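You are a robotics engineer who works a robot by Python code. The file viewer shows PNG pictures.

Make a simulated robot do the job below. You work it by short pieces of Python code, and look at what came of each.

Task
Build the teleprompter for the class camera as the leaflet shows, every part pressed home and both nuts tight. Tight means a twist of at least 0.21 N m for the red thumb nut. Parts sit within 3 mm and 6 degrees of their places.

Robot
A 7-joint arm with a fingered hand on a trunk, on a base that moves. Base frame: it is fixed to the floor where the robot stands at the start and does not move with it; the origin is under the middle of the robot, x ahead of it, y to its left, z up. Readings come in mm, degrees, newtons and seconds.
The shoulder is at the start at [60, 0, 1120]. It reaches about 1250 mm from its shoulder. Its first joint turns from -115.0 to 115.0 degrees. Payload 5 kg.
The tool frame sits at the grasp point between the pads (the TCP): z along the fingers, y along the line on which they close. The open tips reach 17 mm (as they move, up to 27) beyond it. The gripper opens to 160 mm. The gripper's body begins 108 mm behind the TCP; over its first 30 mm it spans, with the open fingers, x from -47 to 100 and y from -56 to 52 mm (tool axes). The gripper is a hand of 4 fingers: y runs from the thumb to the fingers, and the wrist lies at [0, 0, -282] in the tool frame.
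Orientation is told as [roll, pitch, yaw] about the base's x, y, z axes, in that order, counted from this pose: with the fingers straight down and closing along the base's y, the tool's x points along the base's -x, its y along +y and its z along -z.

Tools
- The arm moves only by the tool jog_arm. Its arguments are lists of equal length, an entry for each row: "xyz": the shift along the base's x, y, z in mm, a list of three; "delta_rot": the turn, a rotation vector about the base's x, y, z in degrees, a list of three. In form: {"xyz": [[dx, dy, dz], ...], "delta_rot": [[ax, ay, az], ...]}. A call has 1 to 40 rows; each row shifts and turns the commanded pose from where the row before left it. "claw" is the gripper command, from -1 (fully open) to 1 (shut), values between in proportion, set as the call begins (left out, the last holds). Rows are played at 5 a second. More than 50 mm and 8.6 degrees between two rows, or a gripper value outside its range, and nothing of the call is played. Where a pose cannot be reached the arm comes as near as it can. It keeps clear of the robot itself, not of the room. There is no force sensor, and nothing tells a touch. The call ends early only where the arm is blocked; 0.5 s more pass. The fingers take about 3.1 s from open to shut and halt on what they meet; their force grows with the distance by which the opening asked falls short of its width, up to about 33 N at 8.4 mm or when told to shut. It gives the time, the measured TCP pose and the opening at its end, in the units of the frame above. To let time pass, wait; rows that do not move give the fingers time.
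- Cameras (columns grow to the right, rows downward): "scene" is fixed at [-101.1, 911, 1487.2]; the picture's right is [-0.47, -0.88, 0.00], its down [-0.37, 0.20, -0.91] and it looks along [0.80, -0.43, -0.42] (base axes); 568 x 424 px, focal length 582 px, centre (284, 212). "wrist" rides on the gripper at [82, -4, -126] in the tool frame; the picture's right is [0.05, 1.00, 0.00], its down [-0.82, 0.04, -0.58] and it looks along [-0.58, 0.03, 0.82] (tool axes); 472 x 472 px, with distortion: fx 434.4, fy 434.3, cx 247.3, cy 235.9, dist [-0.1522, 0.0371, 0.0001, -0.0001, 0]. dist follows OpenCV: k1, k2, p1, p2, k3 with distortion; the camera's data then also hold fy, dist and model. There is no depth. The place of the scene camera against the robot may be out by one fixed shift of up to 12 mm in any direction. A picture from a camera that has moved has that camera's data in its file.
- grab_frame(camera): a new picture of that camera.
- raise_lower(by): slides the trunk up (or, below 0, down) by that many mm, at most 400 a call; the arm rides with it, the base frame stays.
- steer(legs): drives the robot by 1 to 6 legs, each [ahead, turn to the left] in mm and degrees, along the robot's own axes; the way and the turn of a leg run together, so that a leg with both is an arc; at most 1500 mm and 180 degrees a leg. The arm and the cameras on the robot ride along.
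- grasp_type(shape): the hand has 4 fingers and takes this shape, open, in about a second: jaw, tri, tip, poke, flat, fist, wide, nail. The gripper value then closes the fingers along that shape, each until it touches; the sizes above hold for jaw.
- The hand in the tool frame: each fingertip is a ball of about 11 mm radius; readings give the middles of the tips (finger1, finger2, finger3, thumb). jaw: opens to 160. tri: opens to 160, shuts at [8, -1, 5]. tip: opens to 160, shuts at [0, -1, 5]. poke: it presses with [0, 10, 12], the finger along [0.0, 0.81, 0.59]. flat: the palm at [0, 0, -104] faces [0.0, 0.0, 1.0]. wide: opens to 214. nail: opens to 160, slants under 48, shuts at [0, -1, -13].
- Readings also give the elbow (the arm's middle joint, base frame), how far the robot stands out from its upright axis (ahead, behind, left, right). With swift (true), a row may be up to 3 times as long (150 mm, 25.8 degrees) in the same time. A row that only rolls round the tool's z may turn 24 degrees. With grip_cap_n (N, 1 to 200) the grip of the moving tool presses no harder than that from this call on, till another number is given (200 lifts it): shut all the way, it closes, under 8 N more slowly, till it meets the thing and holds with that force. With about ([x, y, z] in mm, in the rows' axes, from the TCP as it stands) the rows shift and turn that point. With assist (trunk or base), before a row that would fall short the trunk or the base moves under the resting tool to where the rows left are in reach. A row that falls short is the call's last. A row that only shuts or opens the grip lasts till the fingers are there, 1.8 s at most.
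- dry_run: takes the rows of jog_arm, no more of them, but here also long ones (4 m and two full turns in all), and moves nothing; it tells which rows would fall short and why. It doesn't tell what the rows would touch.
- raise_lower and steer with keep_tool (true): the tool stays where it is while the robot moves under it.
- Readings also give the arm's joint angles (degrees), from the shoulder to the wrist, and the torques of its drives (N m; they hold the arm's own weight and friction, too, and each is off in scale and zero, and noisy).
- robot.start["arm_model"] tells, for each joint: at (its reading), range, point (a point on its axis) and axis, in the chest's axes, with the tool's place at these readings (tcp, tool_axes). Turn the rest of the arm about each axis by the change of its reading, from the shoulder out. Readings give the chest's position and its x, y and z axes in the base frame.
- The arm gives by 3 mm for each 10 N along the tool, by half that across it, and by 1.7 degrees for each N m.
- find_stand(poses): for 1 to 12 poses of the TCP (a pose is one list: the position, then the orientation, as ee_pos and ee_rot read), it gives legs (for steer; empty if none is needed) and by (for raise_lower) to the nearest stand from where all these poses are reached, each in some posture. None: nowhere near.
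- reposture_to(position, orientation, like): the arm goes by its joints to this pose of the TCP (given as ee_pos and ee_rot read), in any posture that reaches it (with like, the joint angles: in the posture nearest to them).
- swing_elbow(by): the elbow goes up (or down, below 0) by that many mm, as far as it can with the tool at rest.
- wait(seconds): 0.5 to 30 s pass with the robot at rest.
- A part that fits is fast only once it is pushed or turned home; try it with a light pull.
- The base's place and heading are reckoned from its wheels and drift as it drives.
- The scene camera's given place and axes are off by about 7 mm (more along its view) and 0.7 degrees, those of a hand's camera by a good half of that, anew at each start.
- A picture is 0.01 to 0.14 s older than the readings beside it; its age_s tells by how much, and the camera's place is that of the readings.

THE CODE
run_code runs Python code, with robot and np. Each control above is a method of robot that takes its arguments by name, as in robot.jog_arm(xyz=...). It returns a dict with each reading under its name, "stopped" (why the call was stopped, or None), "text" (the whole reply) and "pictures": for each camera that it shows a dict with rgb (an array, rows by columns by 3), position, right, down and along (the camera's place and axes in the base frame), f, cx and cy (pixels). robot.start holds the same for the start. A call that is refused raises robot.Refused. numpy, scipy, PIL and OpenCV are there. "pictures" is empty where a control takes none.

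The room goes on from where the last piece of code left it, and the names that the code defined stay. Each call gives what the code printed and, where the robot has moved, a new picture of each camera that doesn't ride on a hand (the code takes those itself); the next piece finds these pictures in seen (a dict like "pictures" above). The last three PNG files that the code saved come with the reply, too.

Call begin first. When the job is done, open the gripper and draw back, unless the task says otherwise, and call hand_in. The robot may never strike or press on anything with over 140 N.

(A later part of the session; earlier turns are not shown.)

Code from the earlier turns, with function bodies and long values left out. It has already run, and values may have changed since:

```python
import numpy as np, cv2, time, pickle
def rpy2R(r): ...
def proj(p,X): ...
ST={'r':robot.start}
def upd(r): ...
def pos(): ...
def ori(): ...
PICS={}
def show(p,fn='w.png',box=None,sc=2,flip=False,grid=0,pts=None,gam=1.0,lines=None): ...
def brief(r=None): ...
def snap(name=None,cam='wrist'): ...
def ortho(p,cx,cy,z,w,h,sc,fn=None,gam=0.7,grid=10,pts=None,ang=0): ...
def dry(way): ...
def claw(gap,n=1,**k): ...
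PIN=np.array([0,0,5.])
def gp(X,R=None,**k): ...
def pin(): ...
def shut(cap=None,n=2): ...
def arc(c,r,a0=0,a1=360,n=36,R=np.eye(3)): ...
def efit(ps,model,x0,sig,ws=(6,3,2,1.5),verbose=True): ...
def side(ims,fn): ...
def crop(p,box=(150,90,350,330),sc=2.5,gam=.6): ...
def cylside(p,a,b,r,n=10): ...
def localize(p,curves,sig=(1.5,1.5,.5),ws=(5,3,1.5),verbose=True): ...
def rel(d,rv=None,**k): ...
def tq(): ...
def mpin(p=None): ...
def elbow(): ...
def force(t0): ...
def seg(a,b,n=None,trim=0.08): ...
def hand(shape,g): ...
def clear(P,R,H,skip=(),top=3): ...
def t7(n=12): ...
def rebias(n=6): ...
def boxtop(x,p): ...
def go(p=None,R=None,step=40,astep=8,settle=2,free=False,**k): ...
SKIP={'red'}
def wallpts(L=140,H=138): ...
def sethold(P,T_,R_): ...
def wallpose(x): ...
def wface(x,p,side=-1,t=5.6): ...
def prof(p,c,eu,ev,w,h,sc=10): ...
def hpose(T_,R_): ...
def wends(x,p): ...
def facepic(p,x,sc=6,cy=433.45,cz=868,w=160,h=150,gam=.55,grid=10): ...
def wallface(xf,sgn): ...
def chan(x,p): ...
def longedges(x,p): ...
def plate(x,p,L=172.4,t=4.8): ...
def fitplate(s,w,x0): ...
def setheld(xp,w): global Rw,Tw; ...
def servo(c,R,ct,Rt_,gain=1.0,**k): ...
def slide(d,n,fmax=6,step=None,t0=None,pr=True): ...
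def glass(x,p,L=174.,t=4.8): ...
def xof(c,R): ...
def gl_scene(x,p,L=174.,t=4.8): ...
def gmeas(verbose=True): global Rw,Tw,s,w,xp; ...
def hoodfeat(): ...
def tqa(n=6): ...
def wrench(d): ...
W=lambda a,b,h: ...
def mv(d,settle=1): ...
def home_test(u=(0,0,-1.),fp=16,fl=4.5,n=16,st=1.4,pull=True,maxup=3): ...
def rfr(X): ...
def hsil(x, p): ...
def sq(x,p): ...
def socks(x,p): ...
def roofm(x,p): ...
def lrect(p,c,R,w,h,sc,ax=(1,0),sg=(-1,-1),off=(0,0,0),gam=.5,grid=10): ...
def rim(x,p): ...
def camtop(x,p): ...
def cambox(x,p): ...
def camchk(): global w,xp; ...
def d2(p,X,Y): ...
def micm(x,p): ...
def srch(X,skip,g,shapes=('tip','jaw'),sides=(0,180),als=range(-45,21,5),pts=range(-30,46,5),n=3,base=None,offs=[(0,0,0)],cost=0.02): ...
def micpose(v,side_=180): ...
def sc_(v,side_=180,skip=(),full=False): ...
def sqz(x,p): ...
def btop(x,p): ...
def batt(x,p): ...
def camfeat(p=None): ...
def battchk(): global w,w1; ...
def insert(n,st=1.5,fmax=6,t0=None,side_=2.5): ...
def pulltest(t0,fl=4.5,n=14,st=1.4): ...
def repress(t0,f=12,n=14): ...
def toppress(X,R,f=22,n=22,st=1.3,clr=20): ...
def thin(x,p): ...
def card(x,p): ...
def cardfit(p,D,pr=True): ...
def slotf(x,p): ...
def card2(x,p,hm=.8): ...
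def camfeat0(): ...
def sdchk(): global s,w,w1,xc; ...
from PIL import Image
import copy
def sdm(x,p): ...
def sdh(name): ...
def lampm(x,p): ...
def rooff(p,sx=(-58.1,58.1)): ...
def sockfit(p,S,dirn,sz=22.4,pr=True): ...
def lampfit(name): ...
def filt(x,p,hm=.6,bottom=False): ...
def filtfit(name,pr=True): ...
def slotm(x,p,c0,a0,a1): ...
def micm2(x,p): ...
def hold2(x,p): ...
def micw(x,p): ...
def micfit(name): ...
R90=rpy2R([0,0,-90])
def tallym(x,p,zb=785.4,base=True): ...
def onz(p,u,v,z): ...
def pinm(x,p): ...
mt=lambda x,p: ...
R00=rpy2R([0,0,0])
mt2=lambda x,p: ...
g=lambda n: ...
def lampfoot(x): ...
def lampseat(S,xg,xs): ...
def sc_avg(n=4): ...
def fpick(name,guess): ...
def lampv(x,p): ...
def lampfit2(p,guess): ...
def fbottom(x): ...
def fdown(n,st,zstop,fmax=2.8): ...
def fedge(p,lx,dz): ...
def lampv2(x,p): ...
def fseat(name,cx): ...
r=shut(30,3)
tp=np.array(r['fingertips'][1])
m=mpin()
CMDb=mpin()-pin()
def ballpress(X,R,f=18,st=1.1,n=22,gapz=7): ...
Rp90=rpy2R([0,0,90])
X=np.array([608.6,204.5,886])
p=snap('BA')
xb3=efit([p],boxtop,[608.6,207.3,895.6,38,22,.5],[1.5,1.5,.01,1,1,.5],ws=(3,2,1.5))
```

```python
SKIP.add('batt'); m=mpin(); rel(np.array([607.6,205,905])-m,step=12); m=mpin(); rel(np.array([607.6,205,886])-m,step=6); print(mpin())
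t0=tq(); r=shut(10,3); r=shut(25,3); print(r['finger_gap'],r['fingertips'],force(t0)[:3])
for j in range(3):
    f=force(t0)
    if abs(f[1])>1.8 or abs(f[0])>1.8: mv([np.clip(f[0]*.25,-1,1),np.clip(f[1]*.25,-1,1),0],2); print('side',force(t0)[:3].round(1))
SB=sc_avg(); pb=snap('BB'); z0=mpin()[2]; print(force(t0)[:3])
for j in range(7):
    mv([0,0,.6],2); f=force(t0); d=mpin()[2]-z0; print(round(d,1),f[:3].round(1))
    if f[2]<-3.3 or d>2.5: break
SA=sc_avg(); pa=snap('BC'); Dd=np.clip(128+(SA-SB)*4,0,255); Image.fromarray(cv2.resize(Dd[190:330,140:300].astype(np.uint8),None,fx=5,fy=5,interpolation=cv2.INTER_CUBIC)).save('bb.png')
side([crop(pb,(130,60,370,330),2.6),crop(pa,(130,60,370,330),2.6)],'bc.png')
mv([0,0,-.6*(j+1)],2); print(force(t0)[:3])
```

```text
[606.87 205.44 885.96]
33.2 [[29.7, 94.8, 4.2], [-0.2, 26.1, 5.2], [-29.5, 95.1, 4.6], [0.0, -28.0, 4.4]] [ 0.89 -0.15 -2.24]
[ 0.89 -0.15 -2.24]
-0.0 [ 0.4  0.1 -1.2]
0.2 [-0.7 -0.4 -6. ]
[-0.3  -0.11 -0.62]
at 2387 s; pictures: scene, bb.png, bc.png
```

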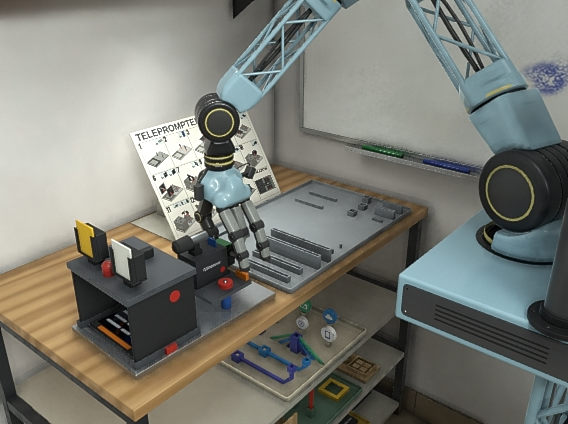

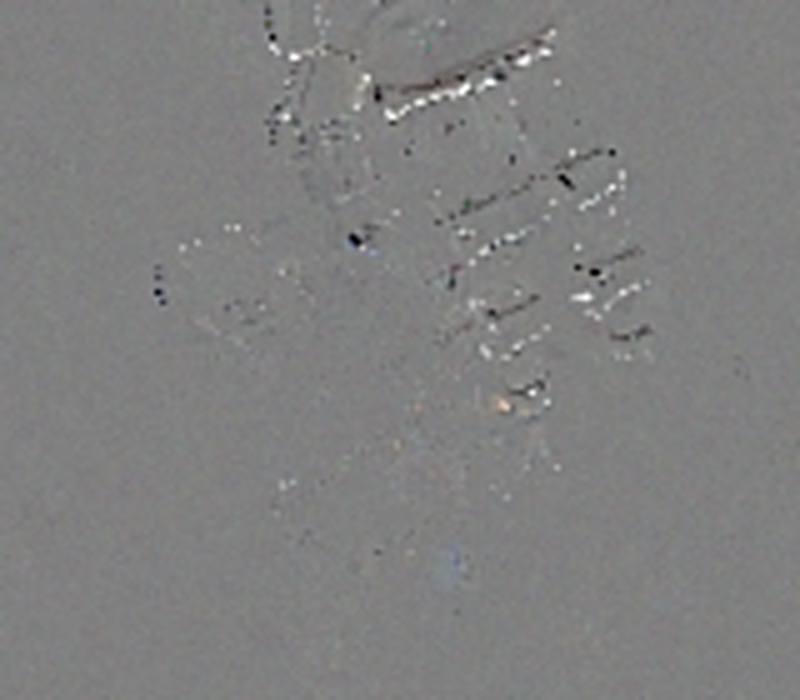

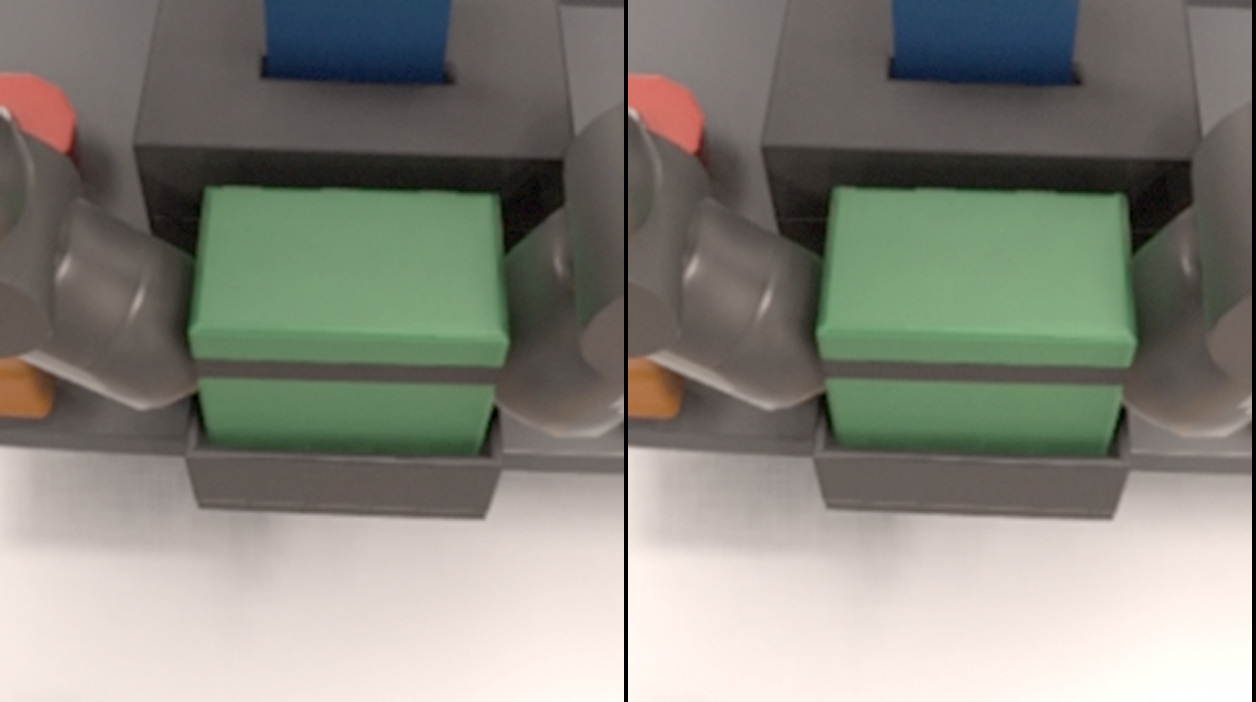

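```python
mv([0,0,-.8],1); r=claw(52,4); print(r['finger_gap'],r['fingertips'],force(t0)[:3])
assert r['fingertips'][1][1]>33 and r['fingertips'][3][1]<-34
rel([0,0,40],free=True,step=10); SKIP.clear(); gp([608,215,1000],Rp90); claw(150,8,grip_cap_n=200)
gp([608,270,1000],Rp90,settle=3); p=snap('ZN'); show(p,'zn.png',sc=2,gam=.6,flip=True)
def seen_by(X,dmax=330):
    out=[]
    for n,q in PICS.items():
        if q['cam']!='wrist': continue
        v=X-q['position']; d=np.linalg.norm(v)
        if d>dmax or v@q['along']/d<.8 or -v[2]/d<.75: continue
        u,w=proj(q,X)[0]
        if 25<u<447 and 25<w<447:
            c=q['rgb'][int(w)-1:int(w)+2,int(u)-1:int(u)+2]; ring=proj(q,arc(X,9,0,330,12)).round().astype(int); cc=q['rgb'][ring[:,1],ring[:,0]].astype(float)
            if np.mean(cc[:,0]>1.5*cc[:,1])>.9: out.append(n)
    return out
rows=[]
for X in(np.array([540.1,263.3,855.]),np.array([676.1,263.3,855.])):
    L=seen_by(X); print(L); L=L[:3]+L[-3:] if len(L)>6 else L
    ims=[ortho(PICS[n],X[0],X[1],X[2],40,40,4.5,grid=0,gam=.7) for n in L]; ims+= [np.zeros_like(ims[0])]*(6-len(ims)); rows.append(np.hstack(ims))
Image.fromarray(np.vstack(rows)).save('zo.png')
```

```text
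52.4 [[30.1, 123.5, -14.3], [-0.5, 37.2, 5.9], [-30.6, 123.7, -14.0], [0.1, -40.0, 3.8]] [ 0.06 -0.01 -0.55]
['h', 'H0', 'Q2', 'U0', 'U1', 'ZN']
['Z0', 'w6', 'H0', 'Q2', 'U0', 'U1', 'U2', 'SDa', 'SDc', 'SDf', 'SDg', 'ZN']
at 2397 s; pictures: scene, zn.png, zo.png
```

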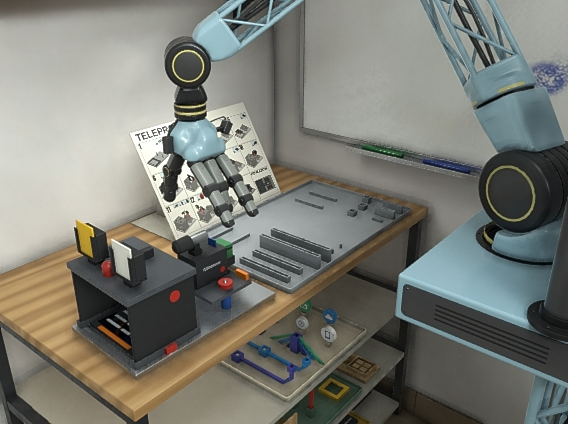

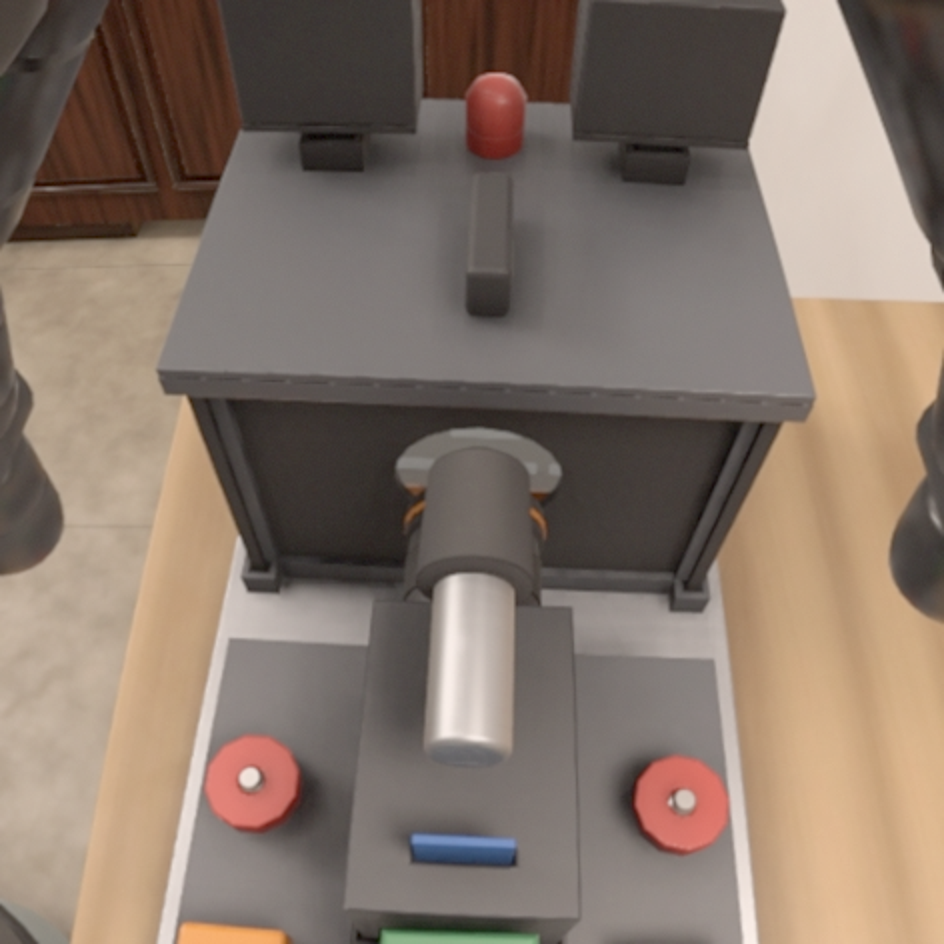

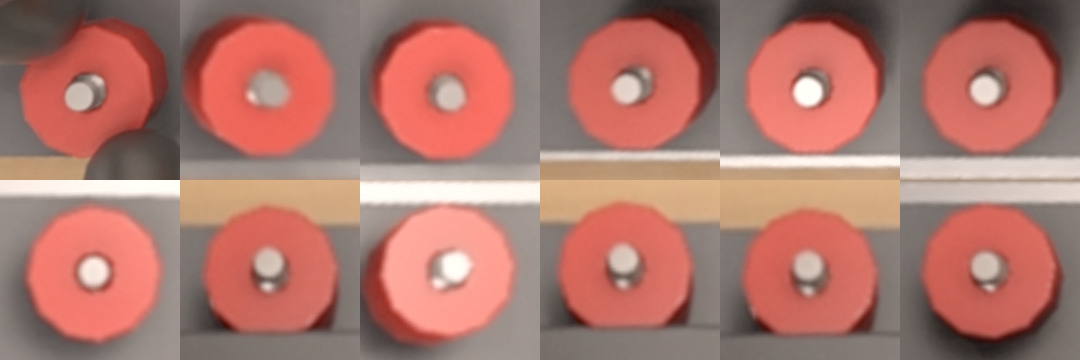

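```python
from scipy.ndimage import map_coordinates
def facet(p,X):
    im=p['rgb'].astype(float); red=im[...,0]-.5*(im[...,1]+im[...,2])
    th=np.radians(np.arange(0,360,2.)); rr=np.arange(10,20,.1); out=[]
    v=X-p['position']; a0=np.arctan2(v[1],v[0])
    for t in th:
        P=X+rr[:,None]*np.array([np.cos(t),np.sin(t),0]); uv=proj(p,P); s=map_coordinates(red,[uv[:,1],uv[:,0]],order=3)
        g=np.clip(s[:-6]-s[6:],0,None)**4; out.append((g*rr[3:-3]).sum()/(g.sum()+1e-9))
    out=np.array(out); m=np.cos(th-a0)>-.1; t=th[m]
    A=np.c_[np.ones_like(t),np.cos(t),np.sin(t),np.cos(2*t),np.sin(2*t),np.cos(12*t),np.sin(12*t)]
    c=np.linalg.lstsq(A,out[m],rcond=None)[0]; return round(float(np.degrees(np.arctan2(c[6],c[5]))/12%30),1),round(float(np.hypot(c[5],c[6])),2)
for X,L in((np.array([540.1,263.3,855.]),['H0','Q2','U0','U1','ZN']),(np.array([676.1,263.3,855.]),['Z0','w6','H0','Q2','U0','U1','SDa','SDg','ZN'])):
    print([(n,facet(PICS[n],X)) for n in L])
p=PICS['ZN']; q=copy.deepcopy(p); d=localize(q,camfeat())
Cs=[seg([510.4,359.5,938.2],[706.4,359.5,938.2]),seg([510.4,359.5,938.2],[510.4,507.5,938.2]),seg([706.4,359.5,938.2],[706.4,507.5,938.2])]
Cs+=cylside(q,[608,255,932.4],[608,290,932.4],10)+cylside(q,[608,297,932.4],[608,326,932.4],14.3)+sdm([608.1,235.3,916,24,2.1],q)[:2]
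for cx in(550.3,666.5): Cs+=[seg([cx-30.5,457.4,952],[cx-30.5,457.4,990]),seg([cx+30.5,457.4,952],[cx+30.5,457.4,990])]
show(q,'zp.png',sc=2.2,gam=.6,flip=True,lines=[proj(q,C) for C in Cs])
```

```text
[('H0', (15.6, 0.14)), ('Q2', (13.9, 0.14)), ('U0', (13.0, 0.11)), ('U1', (15.1, 0.15)), ('ZN', (14.1, 0.17))]
[('Z0', (2.9, 0.15)), ('w6', (3.9, 0.17)), ('H0', (5.3, 0.15)), ('Q2', (5.1, 0.08)), ('U0', (3.9, 0.13)), ('U1', (3.7, 0.15)), ('SDa', (3.8, 0.17)), ('SDg', (5.0, 0.13)), ('ZN', (5.0, 0.16))]
fit [-0.31 -0.72 -0.16] med|res| 0.53 px, n 53/72
at 2397 s; pictures: zp.png
```

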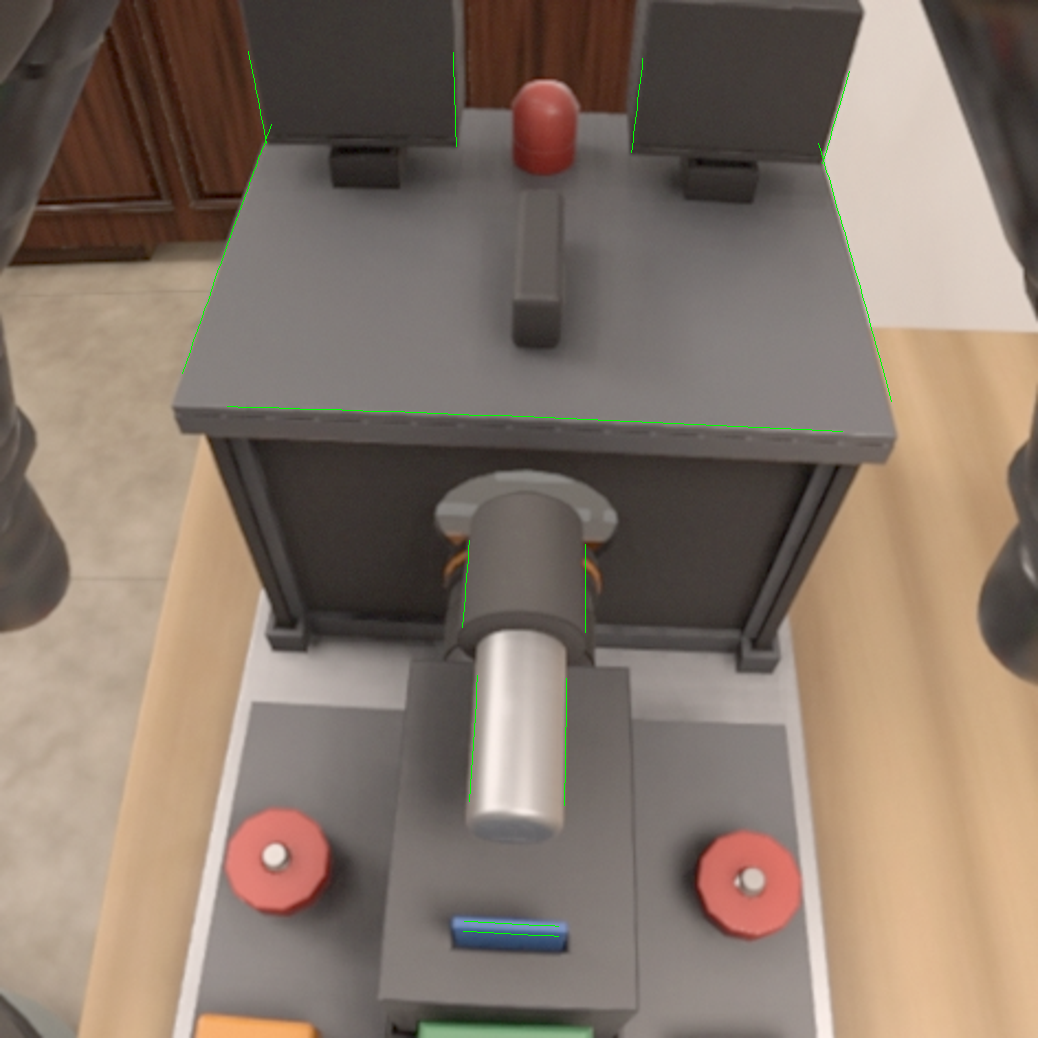

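```python
gp([600,200,1120],Rp90); gp([540,80,1180],R00); upd(robot.grasp_type(shape='jaw')); claw(160,4); upd(robot.wait(seconds=2)); print(brief(),elbow())
S1=sc_avg(2); S0_=robot.start['pictures']['scene']['rgb'] if 'scene' in robot.start.get('pictures',{}) else None
Image.fromarray(S1.astype(np.uint8)).resize((1136,848),Image.BICUBIC).save('fin1.png')
if S0_ is not None: Image.fromarray(S0_).resize((1136,848),Image.BICUBIC).save('fin0.png')
```

```text
t 2405.5 pos [ 538.26   80.69 1184.  ] rpy [-0.1  0.2 -0.3] gap 159.8 err [-1.74  0.69 -1.  ] [-0.1  0.2 -0.3] 
None [ 106.71    7.37 1618.7 ]
at 2406 s; pictures: scene, fin1.png, fin0.png
```

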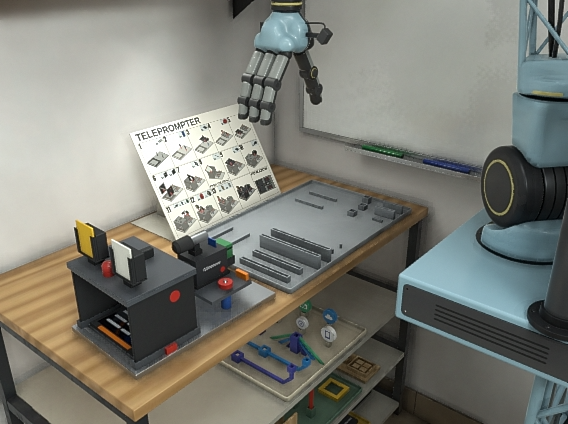

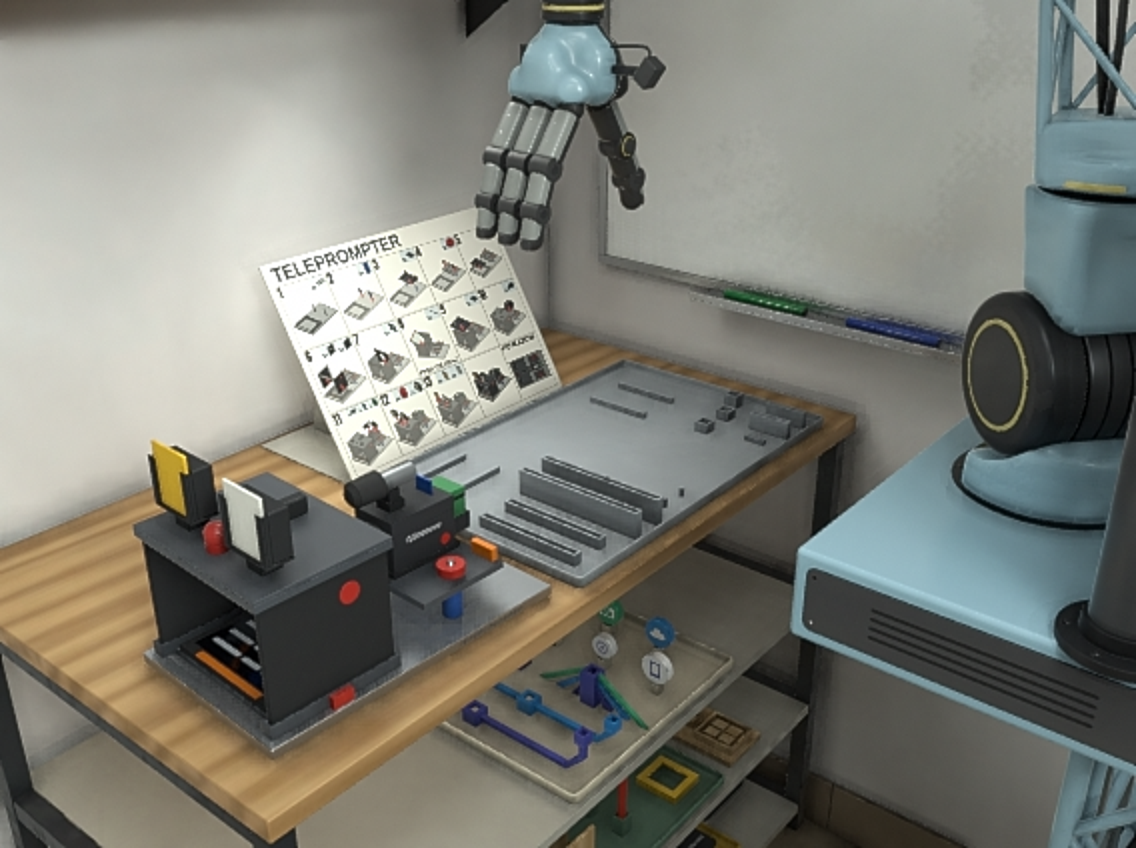

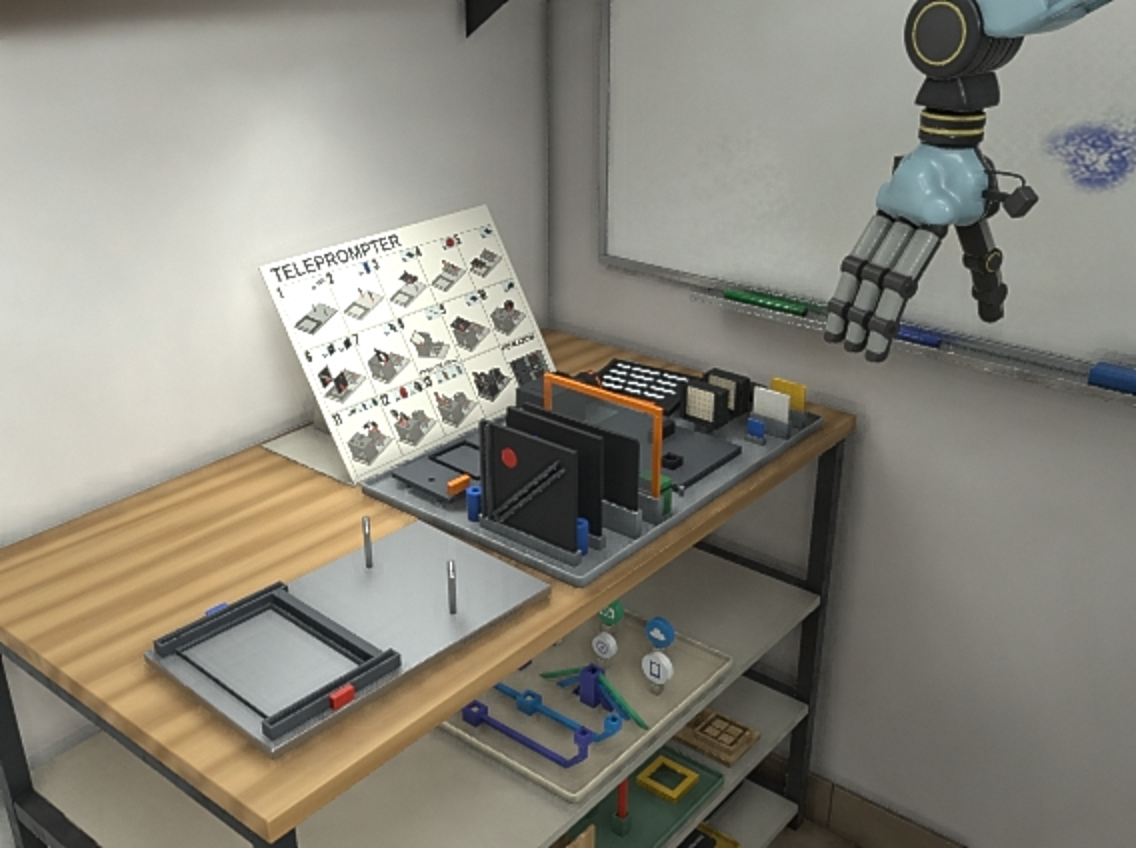

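Request:
hand_in()

```text
Handed in.
```

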